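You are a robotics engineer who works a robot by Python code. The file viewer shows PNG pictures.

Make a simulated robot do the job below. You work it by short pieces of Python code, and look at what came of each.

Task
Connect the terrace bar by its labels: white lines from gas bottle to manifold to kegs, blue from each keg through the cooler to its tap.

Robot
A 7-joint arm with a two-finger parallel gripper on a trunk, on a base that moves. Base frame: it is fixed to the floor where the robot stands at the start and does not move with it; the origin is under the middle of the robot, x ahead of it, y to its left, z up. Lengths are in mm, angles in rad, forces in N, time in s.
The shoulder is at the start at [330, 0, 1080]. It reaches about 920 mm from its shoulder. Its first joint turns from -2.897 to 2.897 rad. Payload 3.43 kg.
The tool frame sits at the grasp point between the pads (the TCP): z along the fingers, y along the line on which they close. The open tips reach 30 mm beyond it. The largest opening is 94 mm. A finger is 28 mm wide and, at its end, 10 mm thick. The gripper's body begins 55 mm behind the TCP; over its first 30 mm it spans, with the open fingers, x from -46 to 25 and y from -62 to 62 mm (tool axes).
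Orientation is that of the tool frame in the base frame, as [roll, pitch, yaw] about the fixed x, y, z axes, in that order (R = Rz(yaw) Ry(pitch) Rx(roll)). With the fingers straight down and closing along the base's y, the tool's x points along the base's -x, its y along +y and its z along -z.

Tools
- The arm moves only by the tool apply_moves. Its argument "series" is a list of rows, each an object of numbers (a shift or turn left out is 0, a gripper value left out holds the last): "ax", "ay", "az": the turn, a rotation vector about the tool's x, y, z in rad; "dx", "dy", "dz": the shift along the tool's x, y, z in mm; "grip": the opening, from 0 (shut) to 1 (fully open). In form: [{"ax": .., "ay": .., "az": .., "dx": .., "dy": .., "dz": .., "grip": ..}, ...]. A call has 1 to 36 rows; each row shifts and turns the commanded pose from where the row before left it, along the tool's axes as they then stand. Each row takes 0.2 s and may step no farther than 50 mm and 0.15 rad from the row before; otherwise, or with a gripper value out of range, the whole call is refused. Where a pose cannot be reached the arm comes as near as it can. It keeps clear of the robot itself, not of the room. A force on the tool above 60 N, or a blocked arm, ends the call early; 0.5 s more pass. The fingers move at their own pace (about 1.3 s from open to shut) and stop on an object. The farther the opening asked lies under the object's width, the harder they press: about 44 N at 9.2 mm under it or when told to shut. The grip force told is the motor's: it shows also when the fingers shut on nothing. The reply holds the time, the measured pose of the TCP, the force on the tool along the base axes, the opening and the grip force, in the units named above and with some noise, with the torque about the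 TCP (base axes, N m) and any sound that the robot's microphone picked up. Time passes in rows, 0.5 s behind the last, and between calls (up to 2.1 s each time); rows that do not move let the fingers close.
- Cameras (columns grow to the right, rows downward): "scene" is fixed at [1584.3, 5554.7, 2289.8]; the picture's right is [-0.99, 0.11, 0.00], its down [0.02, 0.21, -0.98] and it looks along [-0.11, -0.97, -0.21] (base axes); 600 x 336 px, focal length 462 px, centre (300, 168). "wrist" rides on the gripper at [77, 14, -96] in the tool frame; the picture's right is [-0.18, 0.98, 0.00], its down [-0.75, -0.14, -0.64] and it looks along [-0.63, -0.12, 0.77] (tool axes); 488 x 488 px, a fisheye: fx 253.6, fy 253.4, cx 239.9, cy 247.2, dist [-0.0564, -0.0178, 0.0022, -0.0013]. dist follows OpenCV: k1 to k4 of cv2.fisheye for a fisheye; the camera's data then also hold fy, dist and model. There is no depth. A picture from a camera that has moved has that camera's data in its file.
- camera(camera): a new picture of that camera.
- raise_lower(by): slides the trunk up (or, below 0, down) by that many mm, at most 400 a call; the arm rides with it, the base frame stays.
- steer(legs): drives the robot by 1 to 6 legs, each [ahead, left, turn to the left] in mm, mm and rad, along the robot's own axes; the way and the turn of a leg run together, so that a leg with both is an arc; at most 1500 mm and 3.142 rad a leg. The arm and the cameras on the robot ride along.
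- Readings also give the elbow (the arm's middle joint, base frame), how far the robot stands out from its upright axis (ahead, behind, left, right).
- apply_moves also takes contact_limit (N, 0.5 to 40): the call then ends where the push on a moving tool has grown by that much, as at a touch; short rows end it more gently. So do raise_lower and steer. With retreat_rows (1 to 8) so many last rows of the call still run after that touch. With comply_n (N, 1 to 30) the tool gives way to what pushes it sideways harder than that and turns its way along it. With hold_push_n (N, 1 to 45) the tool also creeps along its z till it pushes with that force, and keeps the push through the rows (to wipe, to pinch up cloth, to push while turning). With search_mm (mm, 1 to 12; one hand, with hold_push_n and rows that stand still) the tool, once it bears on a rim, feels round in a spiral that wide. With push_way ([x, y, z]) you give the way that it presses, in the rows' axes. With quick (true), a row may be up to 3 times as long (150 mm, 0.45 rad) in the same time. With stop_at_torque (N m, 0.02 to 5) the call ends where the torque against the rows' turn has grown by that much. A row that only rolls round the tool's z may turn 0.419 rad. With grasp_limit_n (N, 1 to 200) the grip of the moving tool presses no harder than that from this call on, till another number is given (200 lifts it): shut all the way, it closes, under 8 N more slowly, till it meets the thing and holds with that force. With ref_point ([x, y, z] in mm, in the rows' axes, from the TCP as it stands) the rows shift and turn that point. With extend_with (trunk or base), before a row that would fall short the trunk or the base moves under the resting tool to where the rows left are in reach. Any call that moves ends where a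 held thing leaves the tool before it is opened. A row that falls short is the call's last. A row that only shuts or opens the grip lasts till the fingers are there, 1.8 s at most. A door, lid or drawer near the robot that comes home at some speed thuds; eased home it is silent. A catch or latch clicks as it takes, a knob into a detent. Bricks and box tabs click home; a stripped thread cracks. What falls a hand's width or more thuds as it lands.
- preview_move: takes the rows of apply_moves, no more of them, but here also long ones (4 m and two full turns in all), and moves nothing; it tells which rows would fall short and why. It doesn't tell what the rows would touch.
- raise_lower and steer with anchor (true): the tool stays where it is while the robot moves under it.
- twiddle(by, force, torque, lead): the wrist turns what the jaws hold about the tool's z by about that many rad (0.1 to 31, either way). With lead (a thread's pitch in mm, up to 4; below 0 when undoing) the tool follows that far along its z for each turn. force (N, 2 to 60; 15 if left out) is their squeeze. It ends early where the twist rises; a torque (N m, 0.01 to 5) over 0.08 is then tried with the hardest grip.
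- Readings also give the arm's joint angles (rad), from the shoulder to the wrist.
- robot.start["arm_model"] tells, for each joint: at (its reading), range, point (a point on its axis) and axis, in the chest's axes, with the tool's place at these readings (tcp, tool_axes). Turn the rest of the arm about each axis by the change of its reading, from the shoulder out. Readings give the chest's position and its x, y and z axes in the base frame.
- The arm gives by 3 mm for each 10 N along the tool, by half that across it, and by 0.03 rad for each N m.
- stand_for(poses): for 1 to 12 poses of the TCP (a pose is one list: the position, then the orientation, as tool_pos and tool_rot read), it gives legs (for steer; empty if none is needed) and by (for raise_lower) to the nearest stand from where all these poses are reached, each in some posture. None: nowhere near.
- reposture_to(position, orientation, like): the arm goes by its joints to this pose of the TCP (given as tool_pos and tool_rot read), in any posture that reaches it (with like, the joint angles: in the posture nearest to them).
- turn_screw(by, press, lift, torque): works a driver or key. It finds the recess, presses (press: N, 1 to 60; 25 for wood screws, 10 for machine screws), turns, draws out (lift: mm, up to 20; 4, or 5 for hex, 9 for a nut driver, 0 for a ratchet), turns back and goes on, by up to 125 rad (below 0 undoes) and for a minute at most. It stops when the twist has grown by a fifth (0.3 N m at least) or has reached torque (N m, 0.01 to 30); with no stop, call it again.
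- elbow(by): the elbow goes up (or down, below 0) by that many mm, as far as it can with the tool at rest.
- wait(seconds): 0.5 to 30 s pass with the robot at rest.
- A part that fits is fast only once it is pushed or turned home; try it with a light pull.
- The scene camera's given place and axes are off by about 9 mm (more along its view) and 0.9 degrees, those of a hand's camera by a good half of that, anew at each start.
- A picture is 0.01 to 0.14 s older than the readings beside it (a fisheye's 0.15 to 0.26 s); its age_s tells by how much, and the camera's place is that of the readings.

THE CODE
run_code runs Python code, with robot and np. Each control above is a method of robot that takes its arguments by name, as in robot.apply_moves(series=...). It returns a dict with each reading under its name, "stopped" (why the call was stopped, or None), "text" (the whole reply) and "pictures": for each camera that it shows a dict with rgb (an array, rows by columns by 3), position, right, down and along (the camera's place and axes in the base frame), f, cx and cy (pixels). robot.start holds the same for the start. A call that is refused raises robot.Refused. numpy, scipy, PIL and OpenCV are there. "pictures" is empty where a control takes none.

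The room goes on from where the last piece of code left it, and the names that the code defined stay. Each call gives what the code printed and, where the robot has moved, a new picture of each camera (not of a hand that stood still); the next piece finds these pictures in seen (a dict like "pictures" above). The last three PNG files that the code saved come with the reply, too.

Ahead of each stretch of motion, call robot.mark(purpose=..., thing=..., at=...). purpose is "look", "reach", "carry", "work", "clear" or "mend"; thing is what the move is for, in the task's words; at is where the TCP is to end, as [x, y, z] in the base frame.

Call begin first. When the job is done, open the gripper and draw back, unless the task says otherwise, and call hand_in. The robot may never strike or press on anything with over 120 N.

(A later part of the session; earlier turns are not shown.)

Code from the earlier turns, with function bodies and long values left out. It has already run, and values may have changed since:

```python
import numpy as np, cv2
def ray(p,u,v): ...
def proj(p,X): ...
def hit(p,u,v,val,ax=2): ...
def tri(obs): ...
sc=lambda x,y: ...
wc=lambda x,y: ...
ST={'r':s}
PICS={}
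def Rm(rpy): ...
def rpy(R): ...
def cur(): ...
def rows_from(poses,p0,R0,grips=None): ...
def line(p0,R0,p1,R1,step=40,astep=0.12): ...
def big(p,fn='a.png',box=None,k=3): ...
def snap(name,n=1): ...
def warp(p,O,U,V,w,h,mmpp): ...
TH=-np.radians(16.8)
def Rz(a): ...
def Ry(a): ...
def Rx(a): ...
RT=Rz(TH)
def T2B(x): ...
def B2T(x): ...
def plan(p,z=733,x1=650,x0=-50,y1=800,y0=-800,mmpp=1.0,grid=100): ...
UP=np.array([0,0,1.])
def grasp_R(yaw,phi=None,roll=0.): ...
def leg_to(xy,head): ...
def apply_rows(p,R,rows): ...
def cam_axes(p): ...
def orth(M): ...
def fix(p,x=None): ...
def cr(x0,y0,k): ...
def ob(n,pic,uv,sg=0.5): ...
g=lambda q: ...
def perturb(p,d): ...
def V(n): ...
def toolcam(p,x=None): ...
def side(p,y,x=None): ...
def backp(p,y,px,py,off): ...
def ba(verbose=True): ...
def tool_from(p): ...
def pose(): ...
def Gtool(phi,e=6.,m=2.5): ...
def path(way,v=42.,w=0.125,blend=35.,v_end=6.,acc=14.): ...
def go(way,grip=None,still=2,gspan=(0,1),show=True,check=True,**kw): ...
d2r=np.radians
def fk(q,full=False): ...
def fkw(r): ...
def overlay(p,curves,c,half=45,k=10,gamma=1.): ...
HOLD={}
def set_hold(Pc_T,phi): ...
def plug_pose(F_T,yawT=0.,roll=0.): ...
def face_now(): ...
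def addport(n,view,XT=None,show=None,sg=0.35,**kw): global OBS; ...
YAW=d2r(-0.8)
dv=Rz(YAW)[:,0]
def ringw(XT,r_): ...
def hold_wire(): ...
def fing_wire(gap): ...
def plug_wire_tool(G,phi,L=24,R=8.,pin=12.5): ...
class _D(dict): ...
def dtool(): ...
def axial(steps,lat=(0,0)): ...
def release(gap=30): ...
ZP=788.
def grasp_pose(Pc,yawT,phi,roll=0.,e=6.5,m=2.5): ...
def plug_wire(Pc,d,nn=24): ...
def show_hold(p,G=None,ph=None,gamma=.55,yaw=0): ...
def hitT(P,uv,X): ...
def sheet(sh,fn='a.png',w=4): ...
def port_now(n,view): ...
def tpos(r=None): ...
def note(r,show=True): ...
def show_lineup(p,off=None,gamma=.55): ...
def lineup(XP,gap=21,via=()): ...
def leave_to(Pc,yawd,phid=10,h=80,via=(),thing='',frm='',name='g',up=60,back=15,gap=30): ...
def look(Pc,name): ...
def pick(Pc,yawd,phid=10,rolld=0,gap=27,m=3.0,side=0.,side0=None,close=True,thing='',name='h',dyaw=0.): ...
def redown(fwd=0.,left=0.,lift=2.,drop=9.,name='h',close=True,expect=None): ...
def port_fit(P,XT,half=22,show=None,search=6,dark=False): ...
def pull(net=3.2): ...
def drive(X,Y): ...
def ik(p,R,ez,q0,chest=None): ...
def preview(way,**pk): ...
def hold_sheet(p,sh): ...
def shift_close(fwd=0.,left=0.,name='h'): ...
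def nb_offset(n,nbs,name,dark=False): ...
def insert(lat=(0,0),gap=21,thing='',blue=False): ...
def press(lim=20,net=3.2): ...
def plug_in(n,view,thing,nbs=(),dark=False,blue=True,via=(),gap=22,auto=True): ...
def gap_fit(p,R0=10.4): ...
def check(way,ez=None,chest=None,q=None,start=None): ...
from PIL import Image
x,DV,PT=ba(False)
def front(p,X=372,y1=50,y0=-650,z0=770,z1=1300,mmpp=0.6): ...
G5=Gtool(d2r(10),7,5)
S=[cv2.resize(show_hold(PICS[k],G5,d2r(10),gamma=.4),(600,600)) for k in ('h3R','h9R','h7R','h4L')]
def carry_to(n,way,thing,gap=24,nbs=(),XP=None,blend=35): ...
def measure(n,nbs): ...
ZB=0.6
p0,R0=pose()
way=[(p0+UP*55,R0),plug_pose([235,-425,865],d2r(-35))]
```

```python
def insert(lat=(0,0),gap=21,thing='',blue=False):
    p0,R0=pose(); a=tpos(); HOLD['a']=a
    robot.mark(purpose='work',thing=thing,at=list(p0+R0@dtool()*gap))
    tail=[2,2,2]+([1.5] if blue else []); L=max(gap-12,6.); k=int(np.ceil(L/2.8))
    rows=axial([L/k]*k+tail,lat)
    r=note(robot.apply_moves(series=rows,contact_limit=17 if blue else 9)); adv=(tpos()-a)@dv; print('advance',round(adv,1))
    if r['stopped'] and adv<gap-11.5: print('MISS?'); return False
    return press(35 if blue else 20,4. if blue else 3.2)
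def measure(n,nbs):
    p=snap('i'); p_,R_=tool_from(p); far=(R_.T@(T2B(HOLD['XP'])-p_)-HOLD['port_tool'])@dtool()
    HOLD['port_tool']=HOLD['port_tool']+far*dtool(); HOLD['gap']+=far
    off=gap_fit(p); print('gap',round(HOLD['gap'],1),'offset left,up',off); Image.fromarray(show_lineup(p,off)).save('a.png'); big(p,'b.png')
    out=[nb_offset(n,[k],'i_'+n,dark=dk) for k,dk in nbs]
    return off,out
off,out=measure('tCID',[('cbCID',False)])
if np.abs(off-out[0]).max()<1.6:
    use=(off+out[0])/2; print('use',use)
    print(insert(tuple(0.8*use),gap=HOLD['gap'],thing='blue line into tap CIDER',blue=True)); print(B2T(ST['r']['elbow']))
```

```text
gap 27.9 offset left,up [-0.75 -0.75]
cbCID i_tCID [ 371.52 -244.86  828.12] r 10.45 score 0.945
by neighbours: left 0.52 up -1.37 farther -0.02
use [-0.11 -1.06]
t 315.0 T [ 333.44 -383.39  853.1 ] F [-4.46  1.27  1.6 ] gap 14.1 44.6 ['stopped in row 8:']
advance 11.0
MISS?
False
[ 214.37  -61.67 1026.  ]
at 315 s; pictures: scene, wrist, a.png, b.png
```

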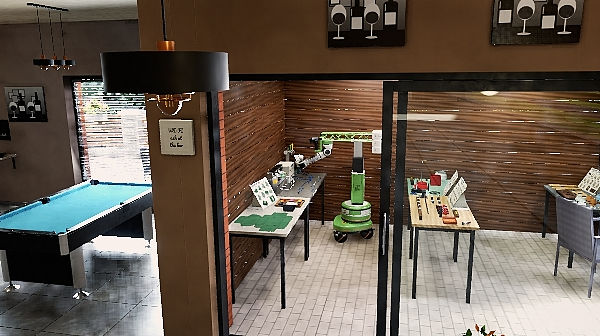

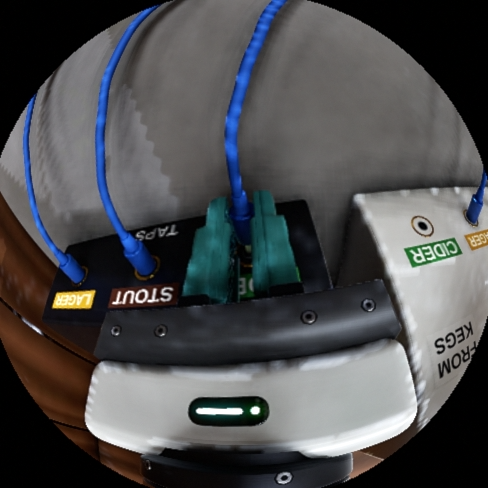

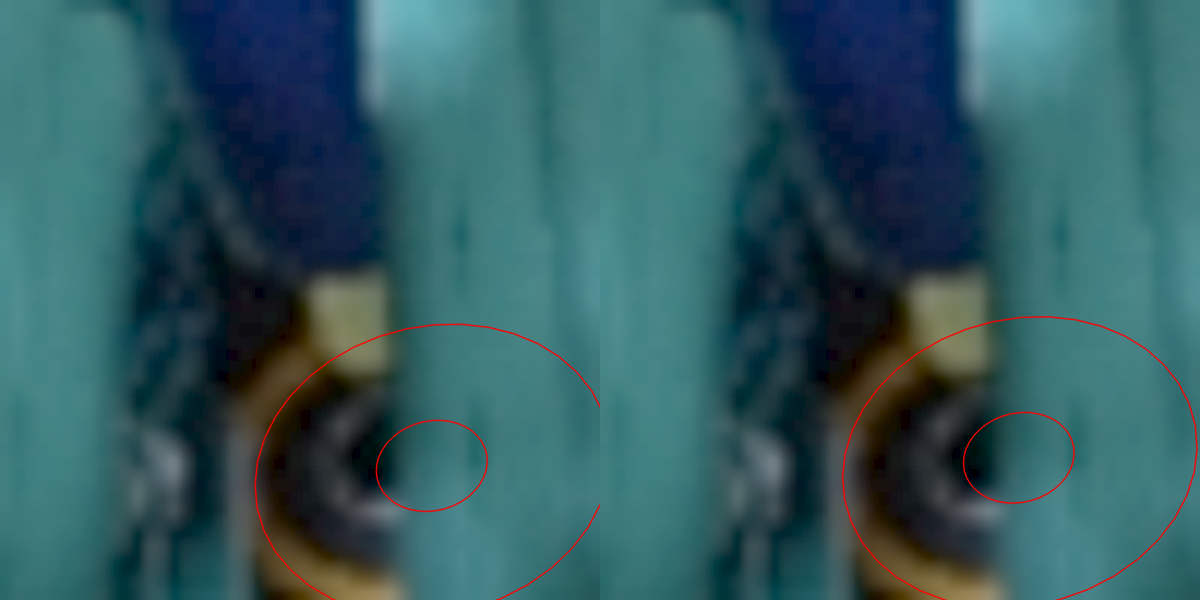

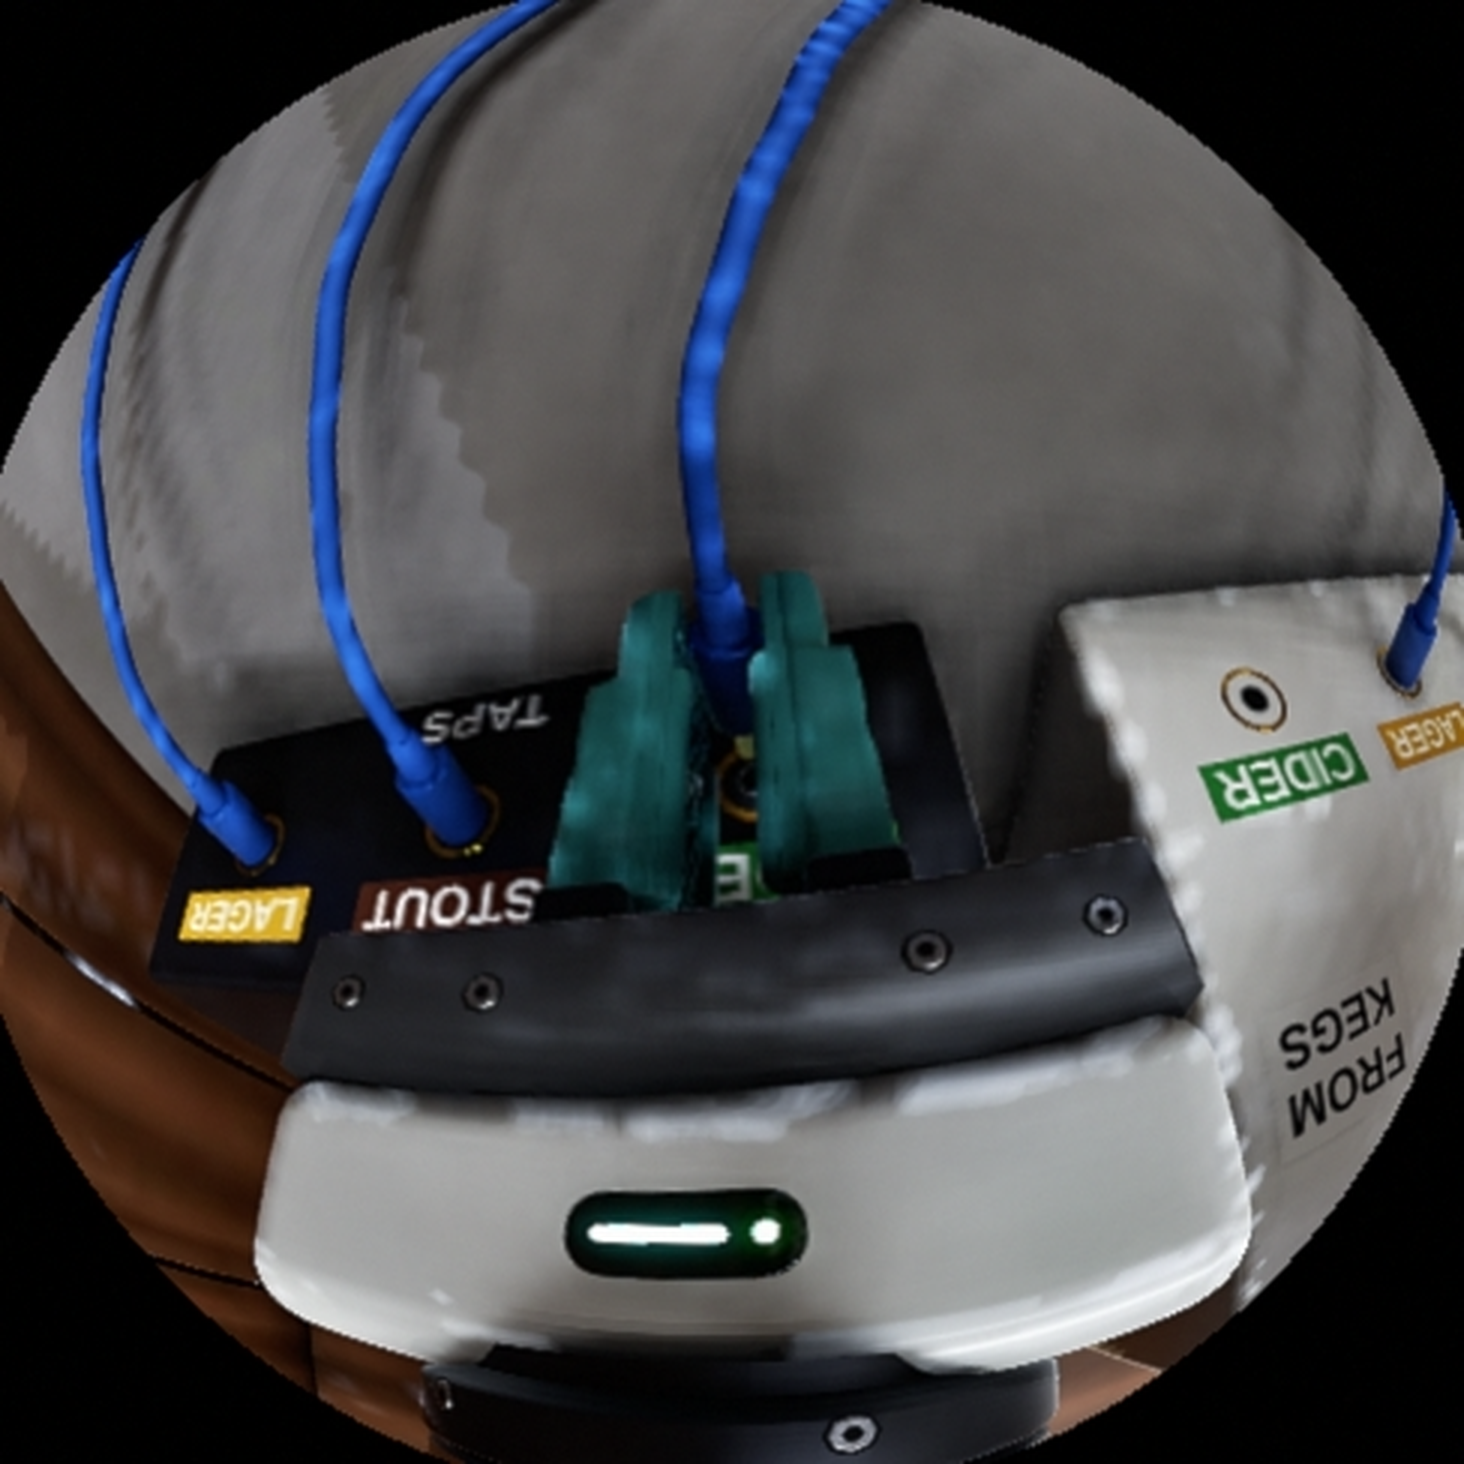

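```python
r=ST['r']; print(r['text']); print('F',RT.T@np.array(r['ft_force']),'T',RT.T@np.array(r['torque']))
HOLD['gap']=24; tgt=plug_pose(HOLD['XP']-dv*24+UP*ZB,YAW); HOLD['port_tool']=tgt[1].T@(T2B(HOLD['XP'])-tgt[0])
off,out=measure('tCID',[('cbCID',False)])
p=PICS['i']; Image.fromarray(show_hold(p,gamma=.4)).save('c.png'); print(face_now())
```

```text
clock: 315.0
tool_pos: [968.4, -823.4, 853.1]
tool_rot: [3.14, 0.168, 2.834]
ft_force: [-3.9, 2.5, 1.6]
torque: [0.09, 0.06, 0.02]
finger_gap: 14.1
gripper_force: 44.6
joint angles: [-0.304, 1.065, 1.391, 1.606, -0.908, -1.681, -1.18]
elbow: [947.4, -481.0, 1026.0]
joints allow a turn about the tool's z of: [4.363, -2.269]
trunk travel left (down, up): [-395.0, 215.0]
robot x, y, heading: [304.4, -354.6, -0.3]
stands out: [852.0, 450.0, 339.0, 341.0]
chest position: [618.6, -447.7, 1200.9]
chest axes: [[0.956, -0.2933, -0.0001], [0.2933, 0.956, 0.0], [0.0001, 0.0, 1.0]]
stopped in row 8: the force on the tool changed by as much as was asked; the commanded pose now lies on the row's line, as far along as the tool got
F [-4.46  1.27  1.6 ] T [0.07 0.08 0.02]
gap 15.0 offset left,up [-0.75  2.75]
cbCID i_tCID [ 371.52 -246.06  831.04] r 10.15 score 0.945
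by neighbours: left -2.11 up 2.48 farther -0.0
[ 355.39 -383.17  828.93]
at 315 s; pictures: a.png, b.png, c.png
```

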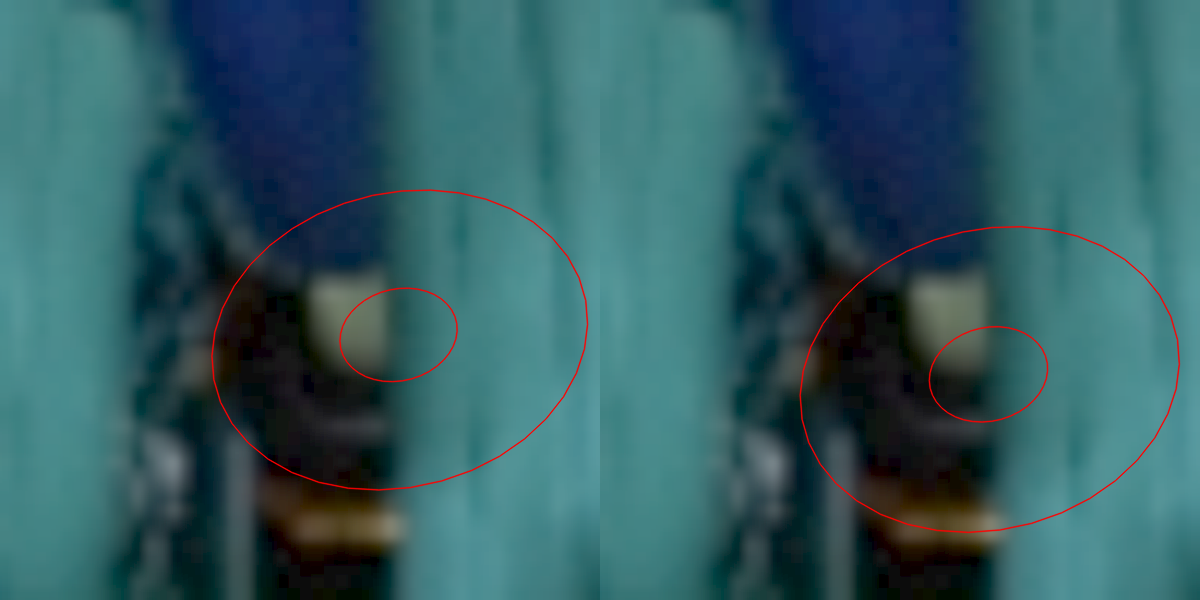

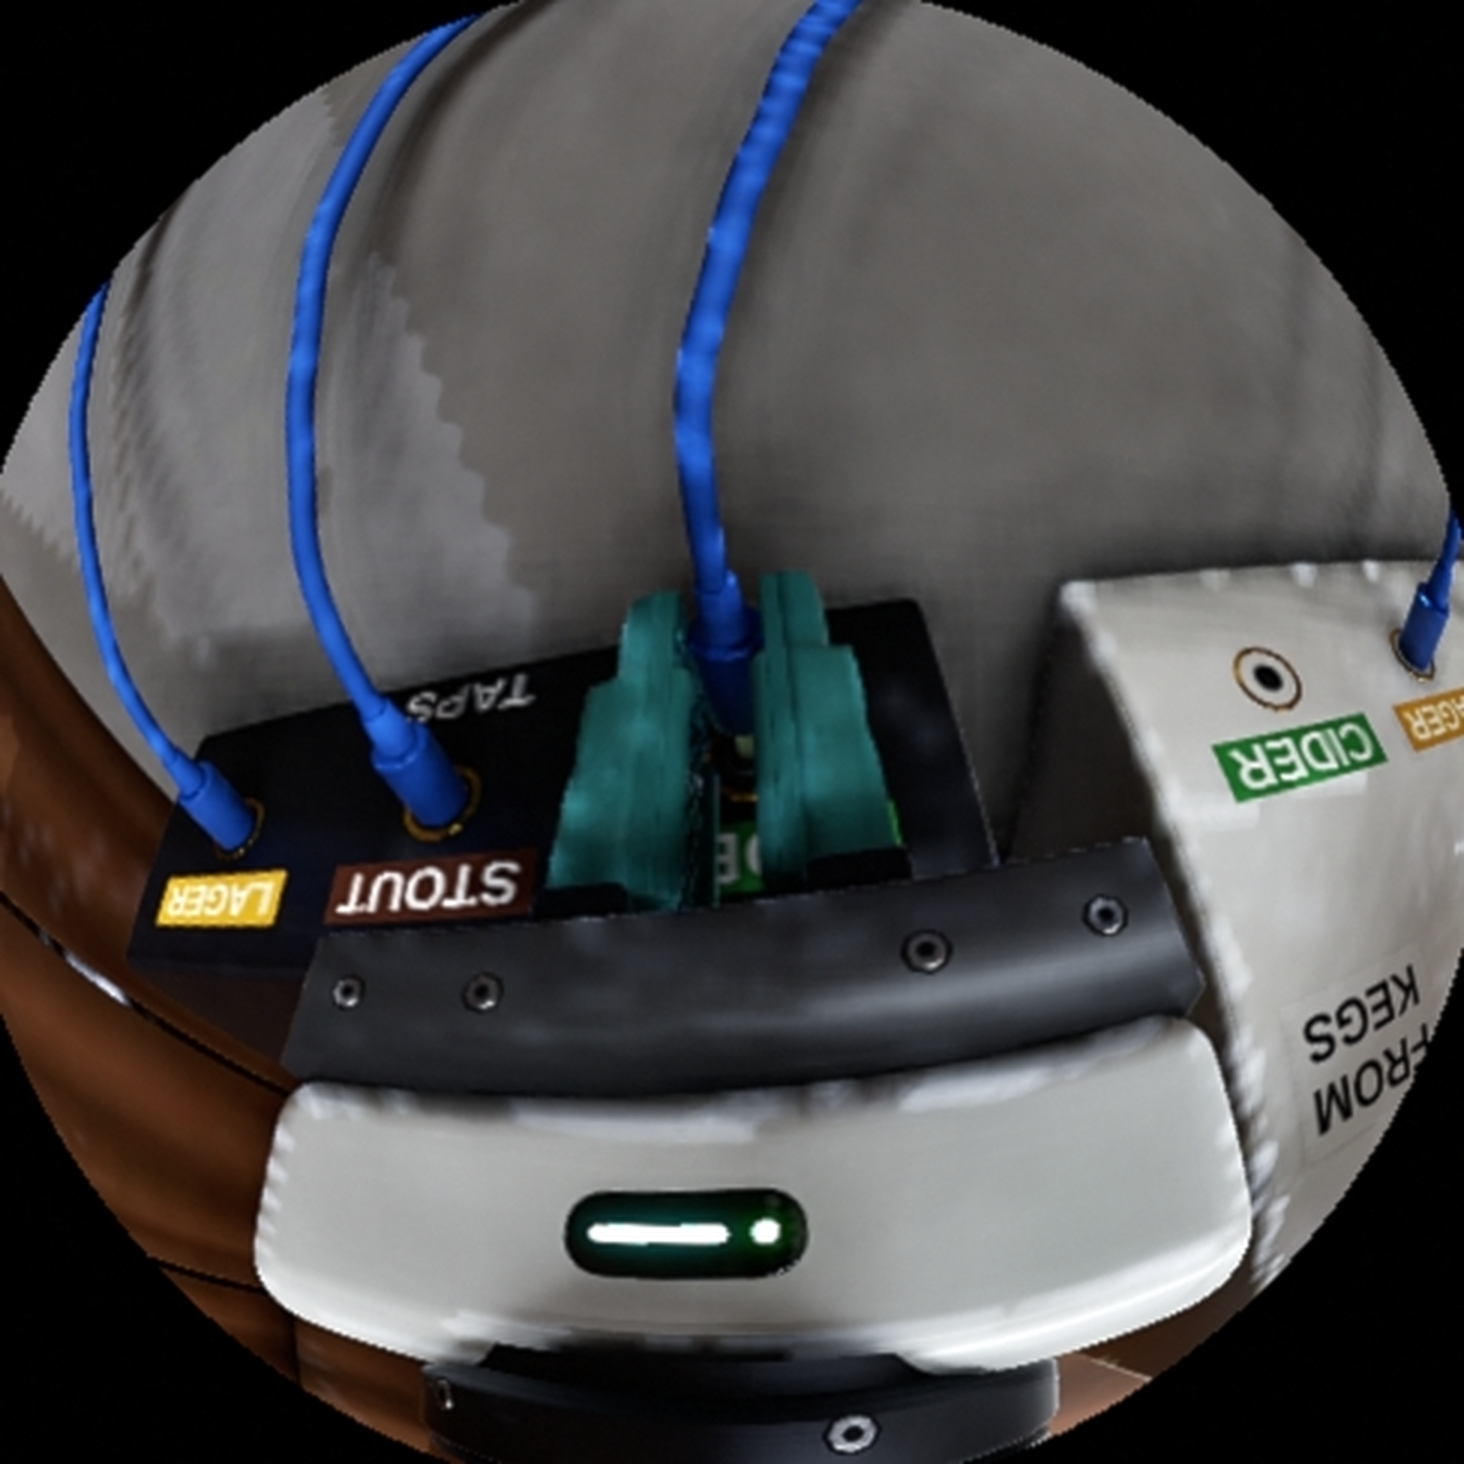

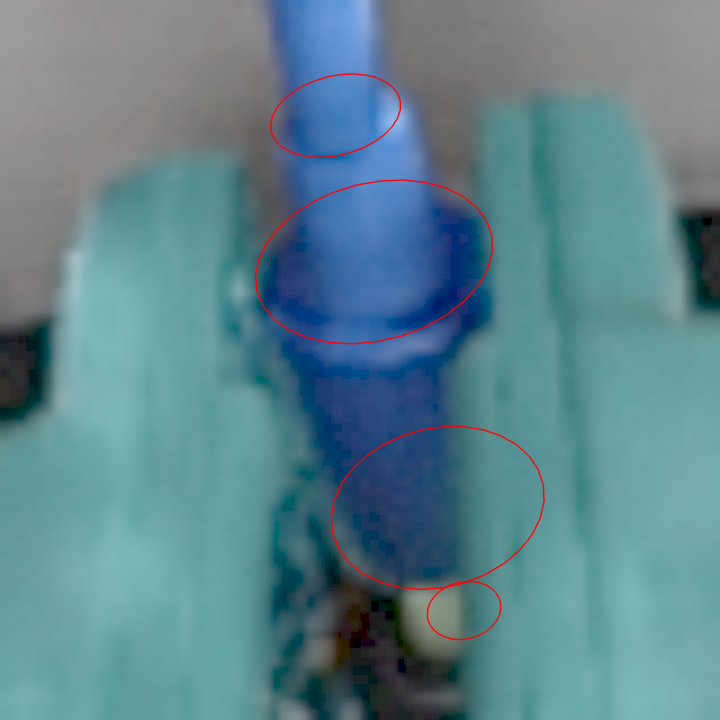

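```python
a=tpos(); HOLD['a']=a; p0,R0=pose()
robot.mark(purpose='mend',thing='blue line into tap CIDER',at=list(p0+R0@dtool()*14+UP*2))
rows=axial([-1.5],(0.3,0.7))+axial([0.],(0.4,1.5))+axial([1.5,1.5,1.5,1.5,1.5,1.5])
r=note(robot.apply_moves(series=rows,contact_limit=15)); adv=(tpos()-a)@dv; print('advance',adv)
if adv>3.2:
    robot.mark(purpose='work',thing='blue line into tap CIDER',at=list(p0+R0@dtool()*14+UP*2))
    print(press(35,4.))
else:
    measure('tCID',[])
```

```text
t 317.1 T [ 335.48 -382.88  855.8 ] F [-1.82 -1.59  0.1 ] gap 14.1 44.5 ['stopped in row 8:']
advance 2.0319373914402927
gap 14.3 offset left,up [-1.25 -0.5 ]
at 317 s; pictures: scene, wrist, a.png, b.png
```

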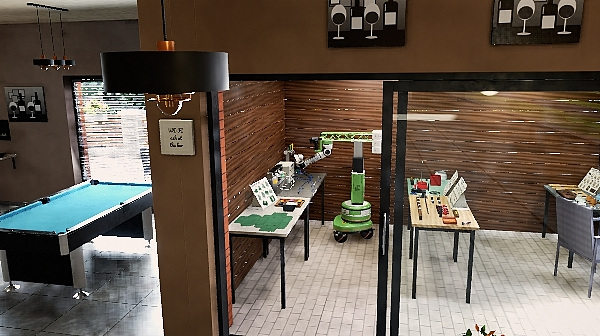

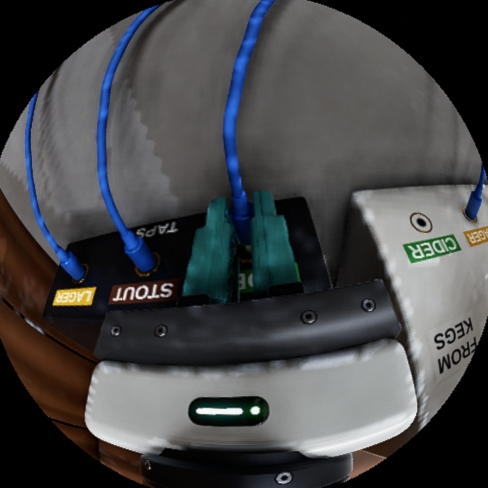

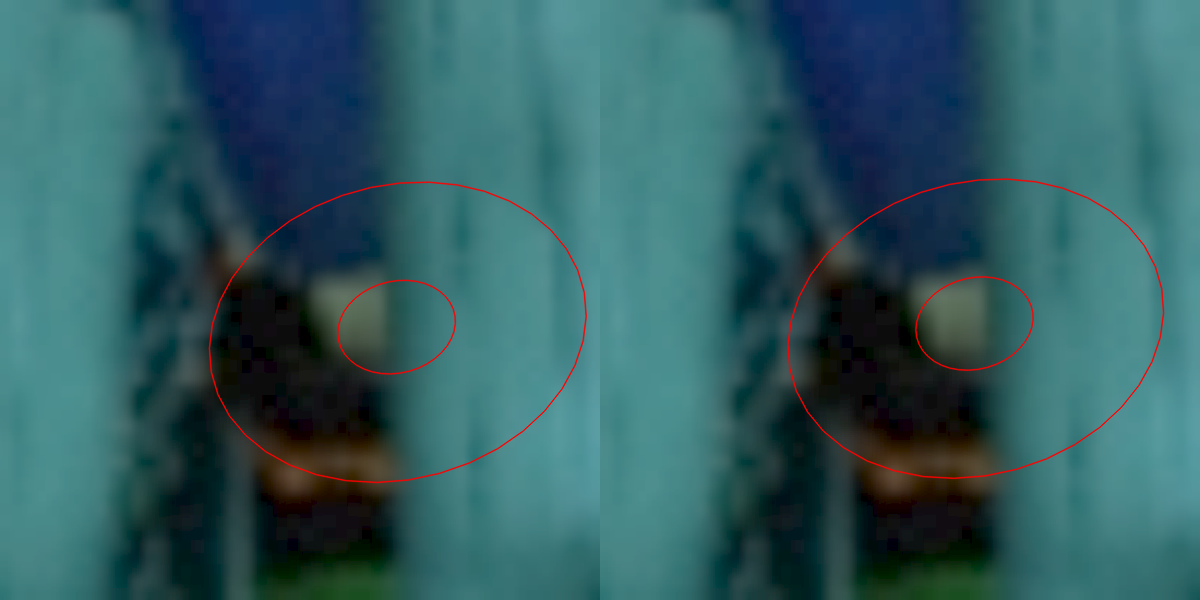

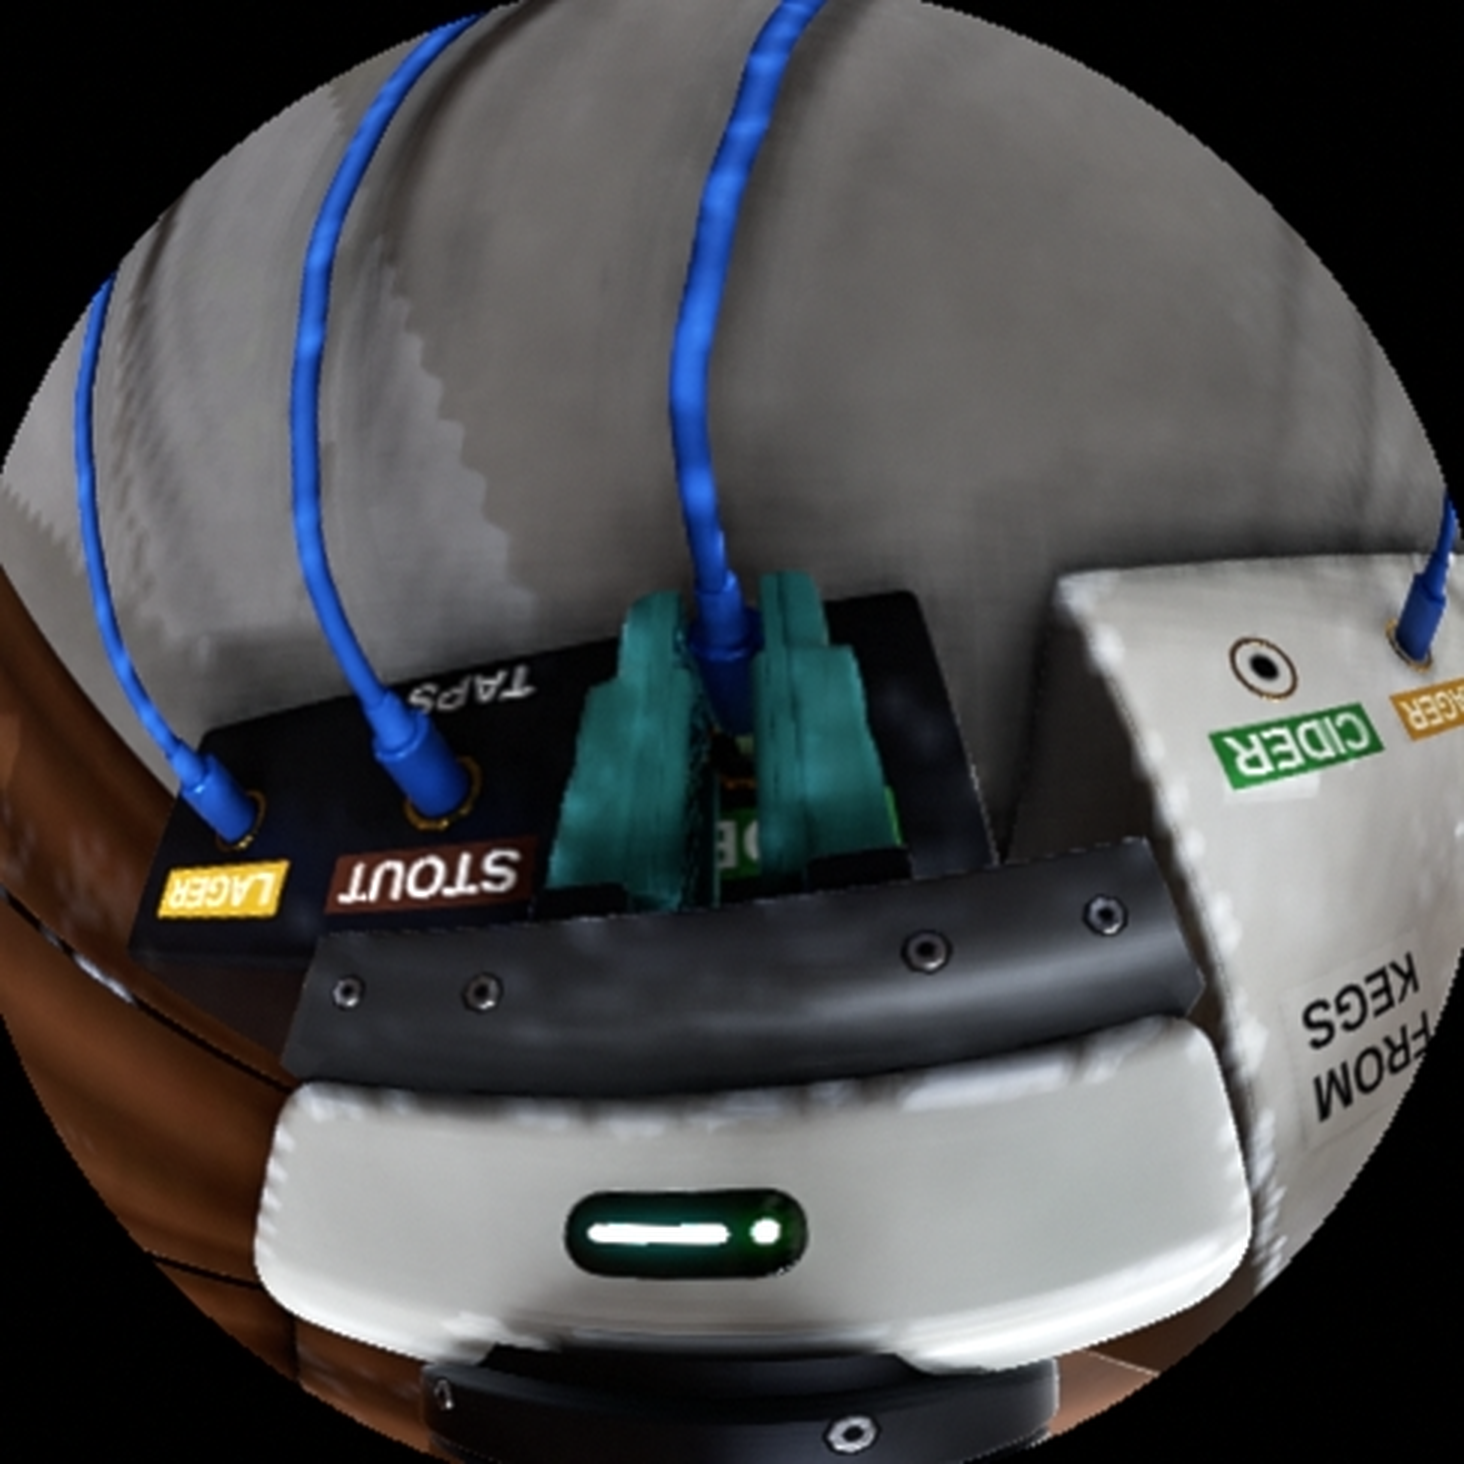

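```python
p0,R0=pose(); robot.mark(purpose='work',thing='blue line into tap CIDER',at=list(p0+R0@dtool()*12))
r=note(robot.apply_moves(series=axial([1.6]*16,(-0.6,0)),contact_limit=35)); print('advance',(tpos()-HOLD['a']).round(1))
if 'snap' in r['text']: print(pull(4.))
else: Image.fromarray(show_hold(snap('k'),gamma=.4)).save('b.png')
```

```text
t 320.4 T [ 347.8  -384.59  855.  ] F [-30.02   0.13   2.6 ] gap 14.2 43.8 ['heard: snap']
advance [14.4 -1.2  1.9]
t 322.4 T [ 347.61 -384.65  854.7 ] F [-17.79  -0.25   3.4 ] gap 14.1 44.4 []
pull 8.0 moved -0.2
False
at 322 s; pictures: scene, wrist, b.png
```

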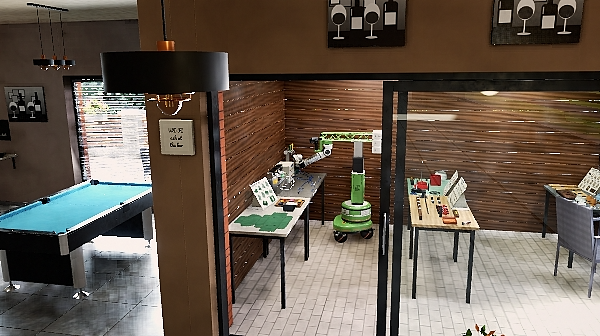

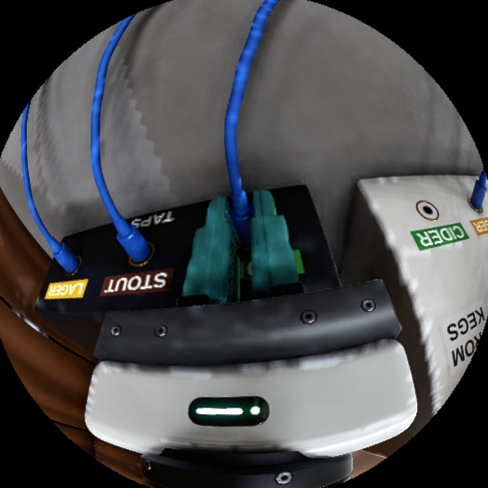

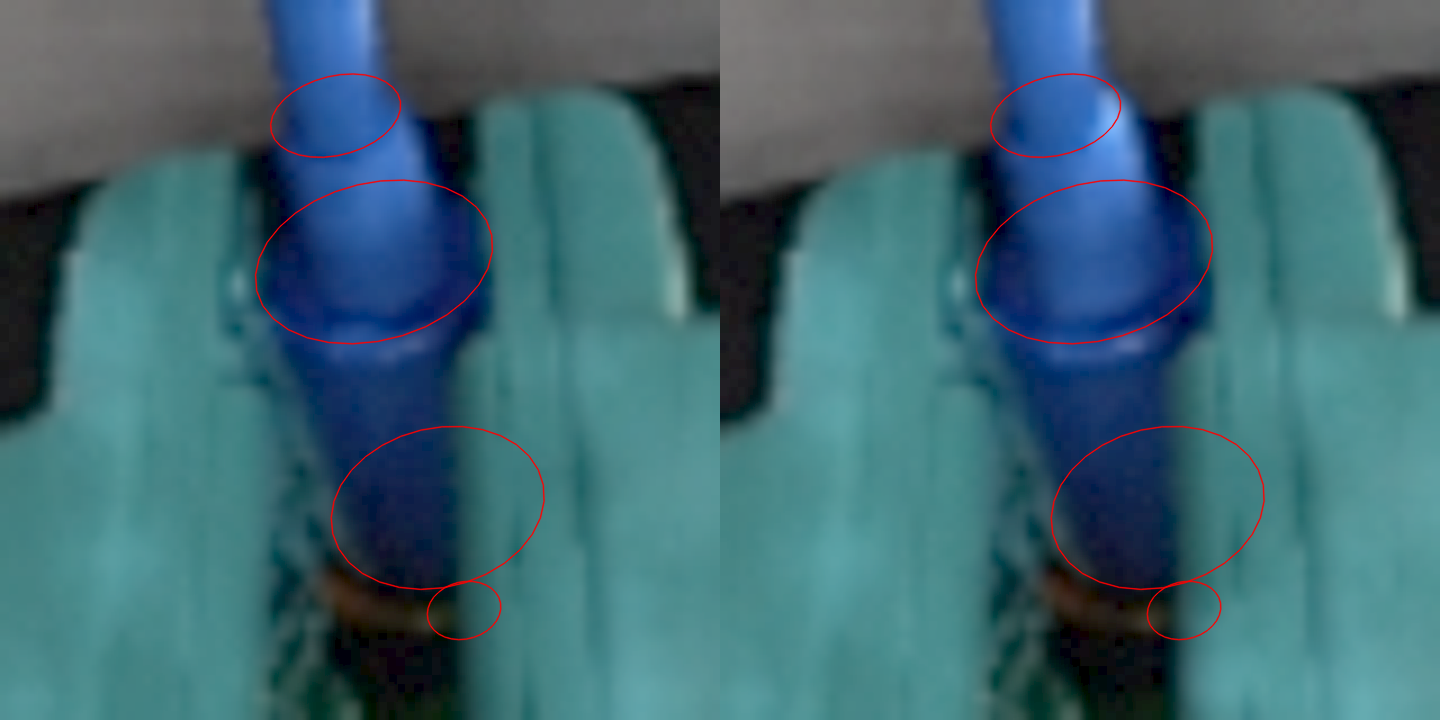

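```python
b=tpos(); r=note(robot.apply_moves(series=axial([-1.5]*5+[-0.8]*4),contact_limit=21)); print('moved',(tpos()-b)@dv)
Image.fromarray(np.hstack([show_hold(PICS['home']),show_hold(snap('pulled'))])).save('b.png')
```

```text
t 324.5 T [ 345.37 -384.49  853.9 ] F [10.39 -8.46 -2.8 ] gap 14.1 43.7 []
moved -2.2435963149656444
at 325 s; pictures: scene, wrist, b.png
```

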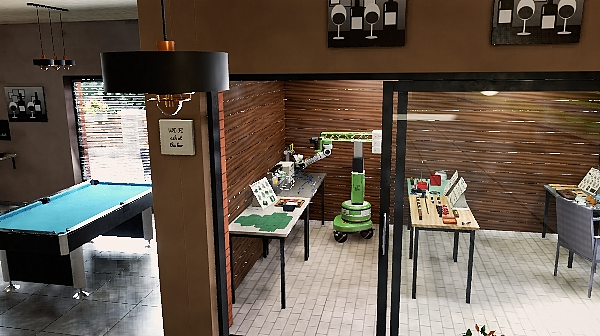

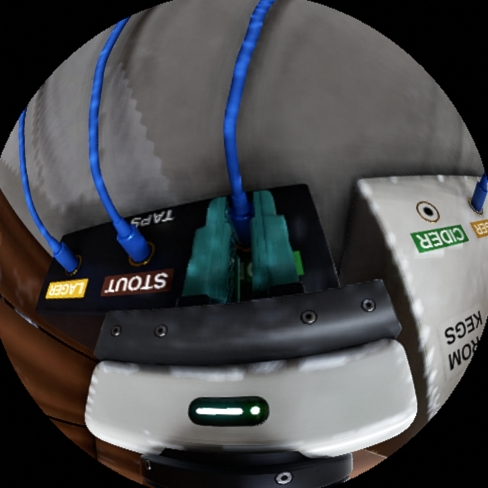

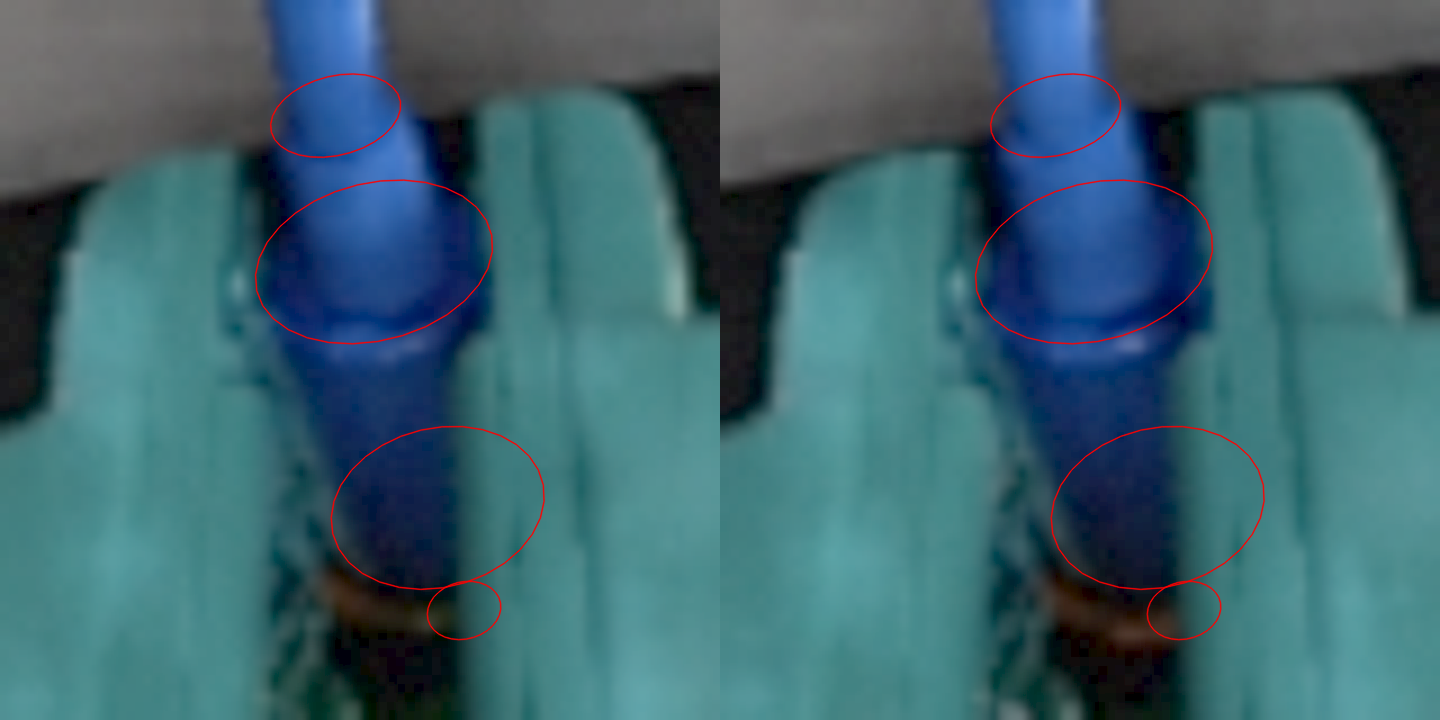

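```python
p0,R0=pose(); robot.mark(purpose='work',thing='blue line into tap CIDER',at=list(p0+R0@dtool()*2))
b=tpos(); r=note(robot.apply_moves(series=axial([1.5]*9),contact_limit=14)); print('moved',(tpos()-b)@dv)
Image.fromarray(np.hstack([show_hold(PICS['home']),show_hold(snap('pulled'))])).save('b.png')
```

```text
t 326.6 T [ 347.39 -384.61  855.  ] F [-2.11 -4.08 -2.3 ] gap 14.1 43.7 ['stopped in row 8:']
moved 2.0227211923319017
at 327 s; pictures: scene, wrist, b.png
```

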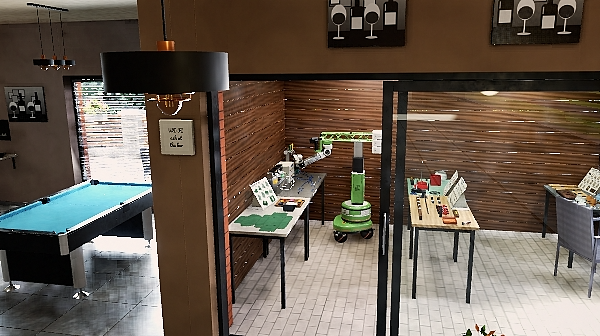

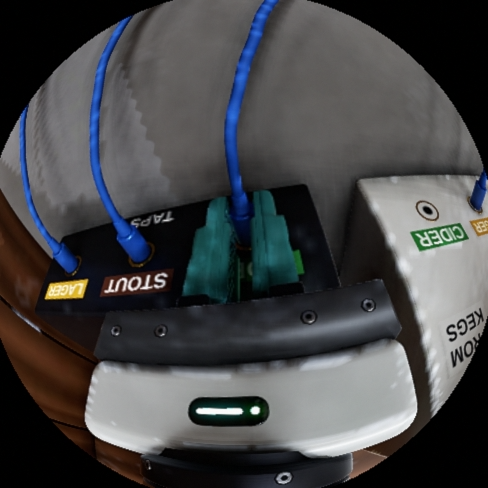

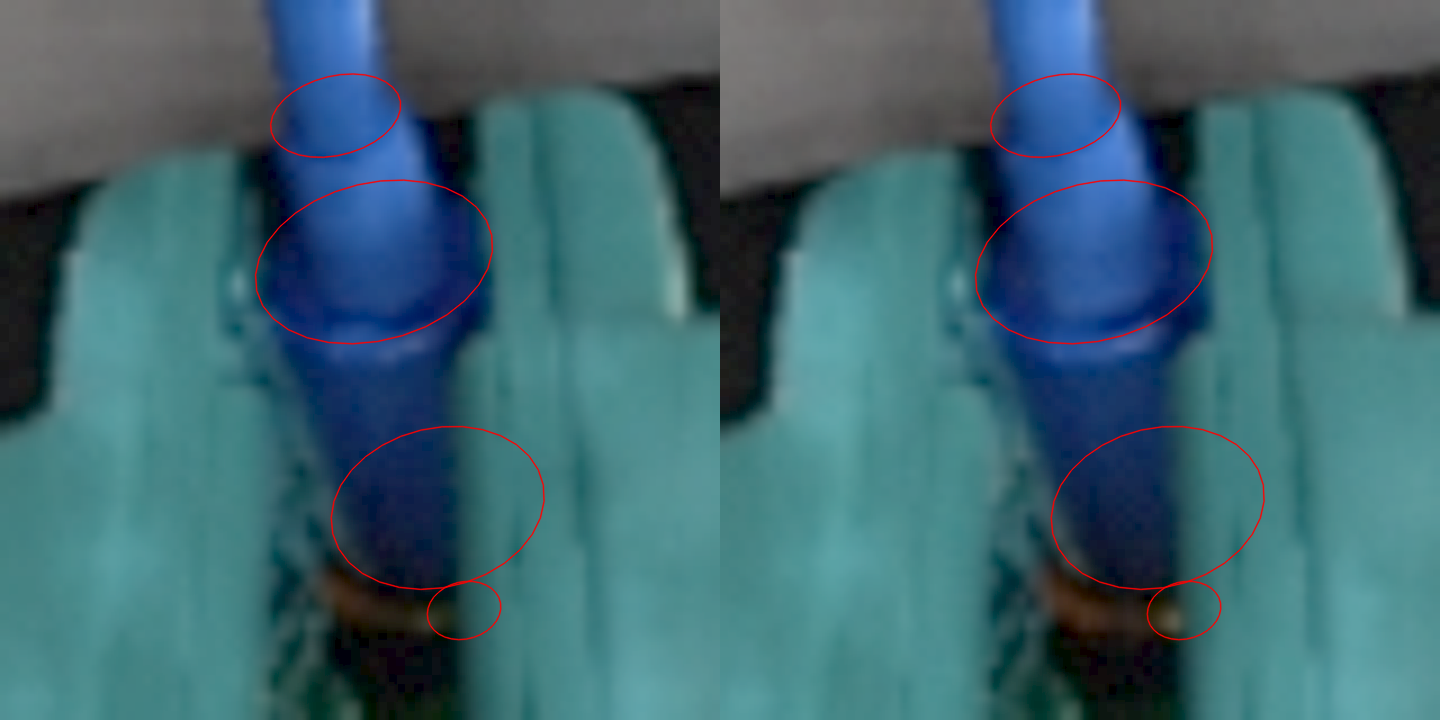

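```python
Pc=[88,130]
via=[(T2B([240,-340,930]),grasp_R(d2r(12)+TH,d2r(12))),(T2B([170,-110,935]),grasp_R(d2r(58)+TH,d2r(18)))]
pg,Rg=grasp_pose([Pc[0],Pc[1],ZP],d2r(104),d2r(23)); p0,R0=pose()
way=[(p0+UP*40-RT[:,0]*30,R0)]+via+[(pg-Rg[:,2]*90,Rg)]
q=check(way); print(preview(way))
```

```text
margins [ 1.09  1.06  0.91  0.09  1.85 -0.16  0.73] err 0.0 end q [-1.77  1.1   1.66  2.38 -0.86 -2.13 -2.27] elbow x max 217.0 end [-139.  206. 1030.]
(19, 'every row is in reach')
at 327 s; pictures: scene, wrist
```

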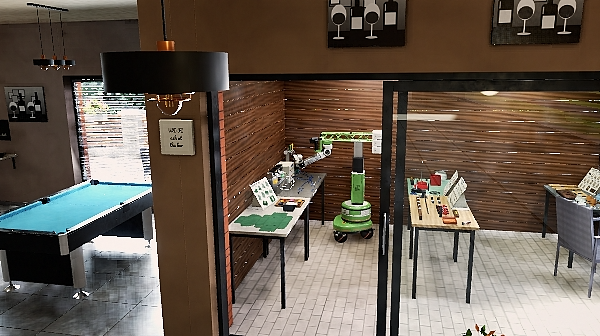

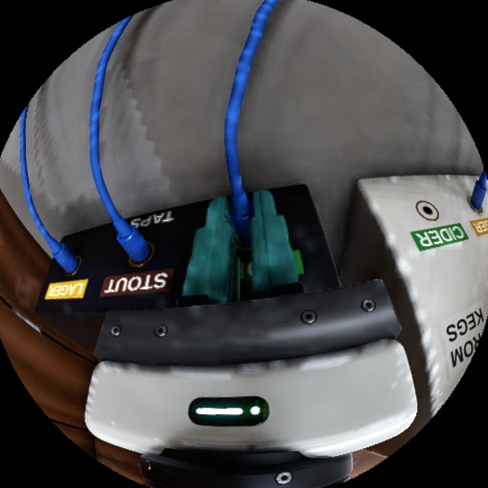

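```python
leave_to(Pc,104,phid=23,h=90,via=via,thing='blue line (cider tap), free plug',frm='blue line in tap CIDER',name='g3L',up=40,back=30)
```

```text
t 332.5 rows 23 T [ 96.1   79.63 895.24] err [-3.84 -2.48 -1.8 ] [ 4. -5.  8.] F [-0.08  0.6   0.1 ] gap 30.2 stop None q [-1.616, 1.517, 1.901, 2.363, -1.087, -1.73, -2.615] elbow [ -89.  251. 1170.]
at 333 s; pictures: scene, wrist, a.png, b.png
```

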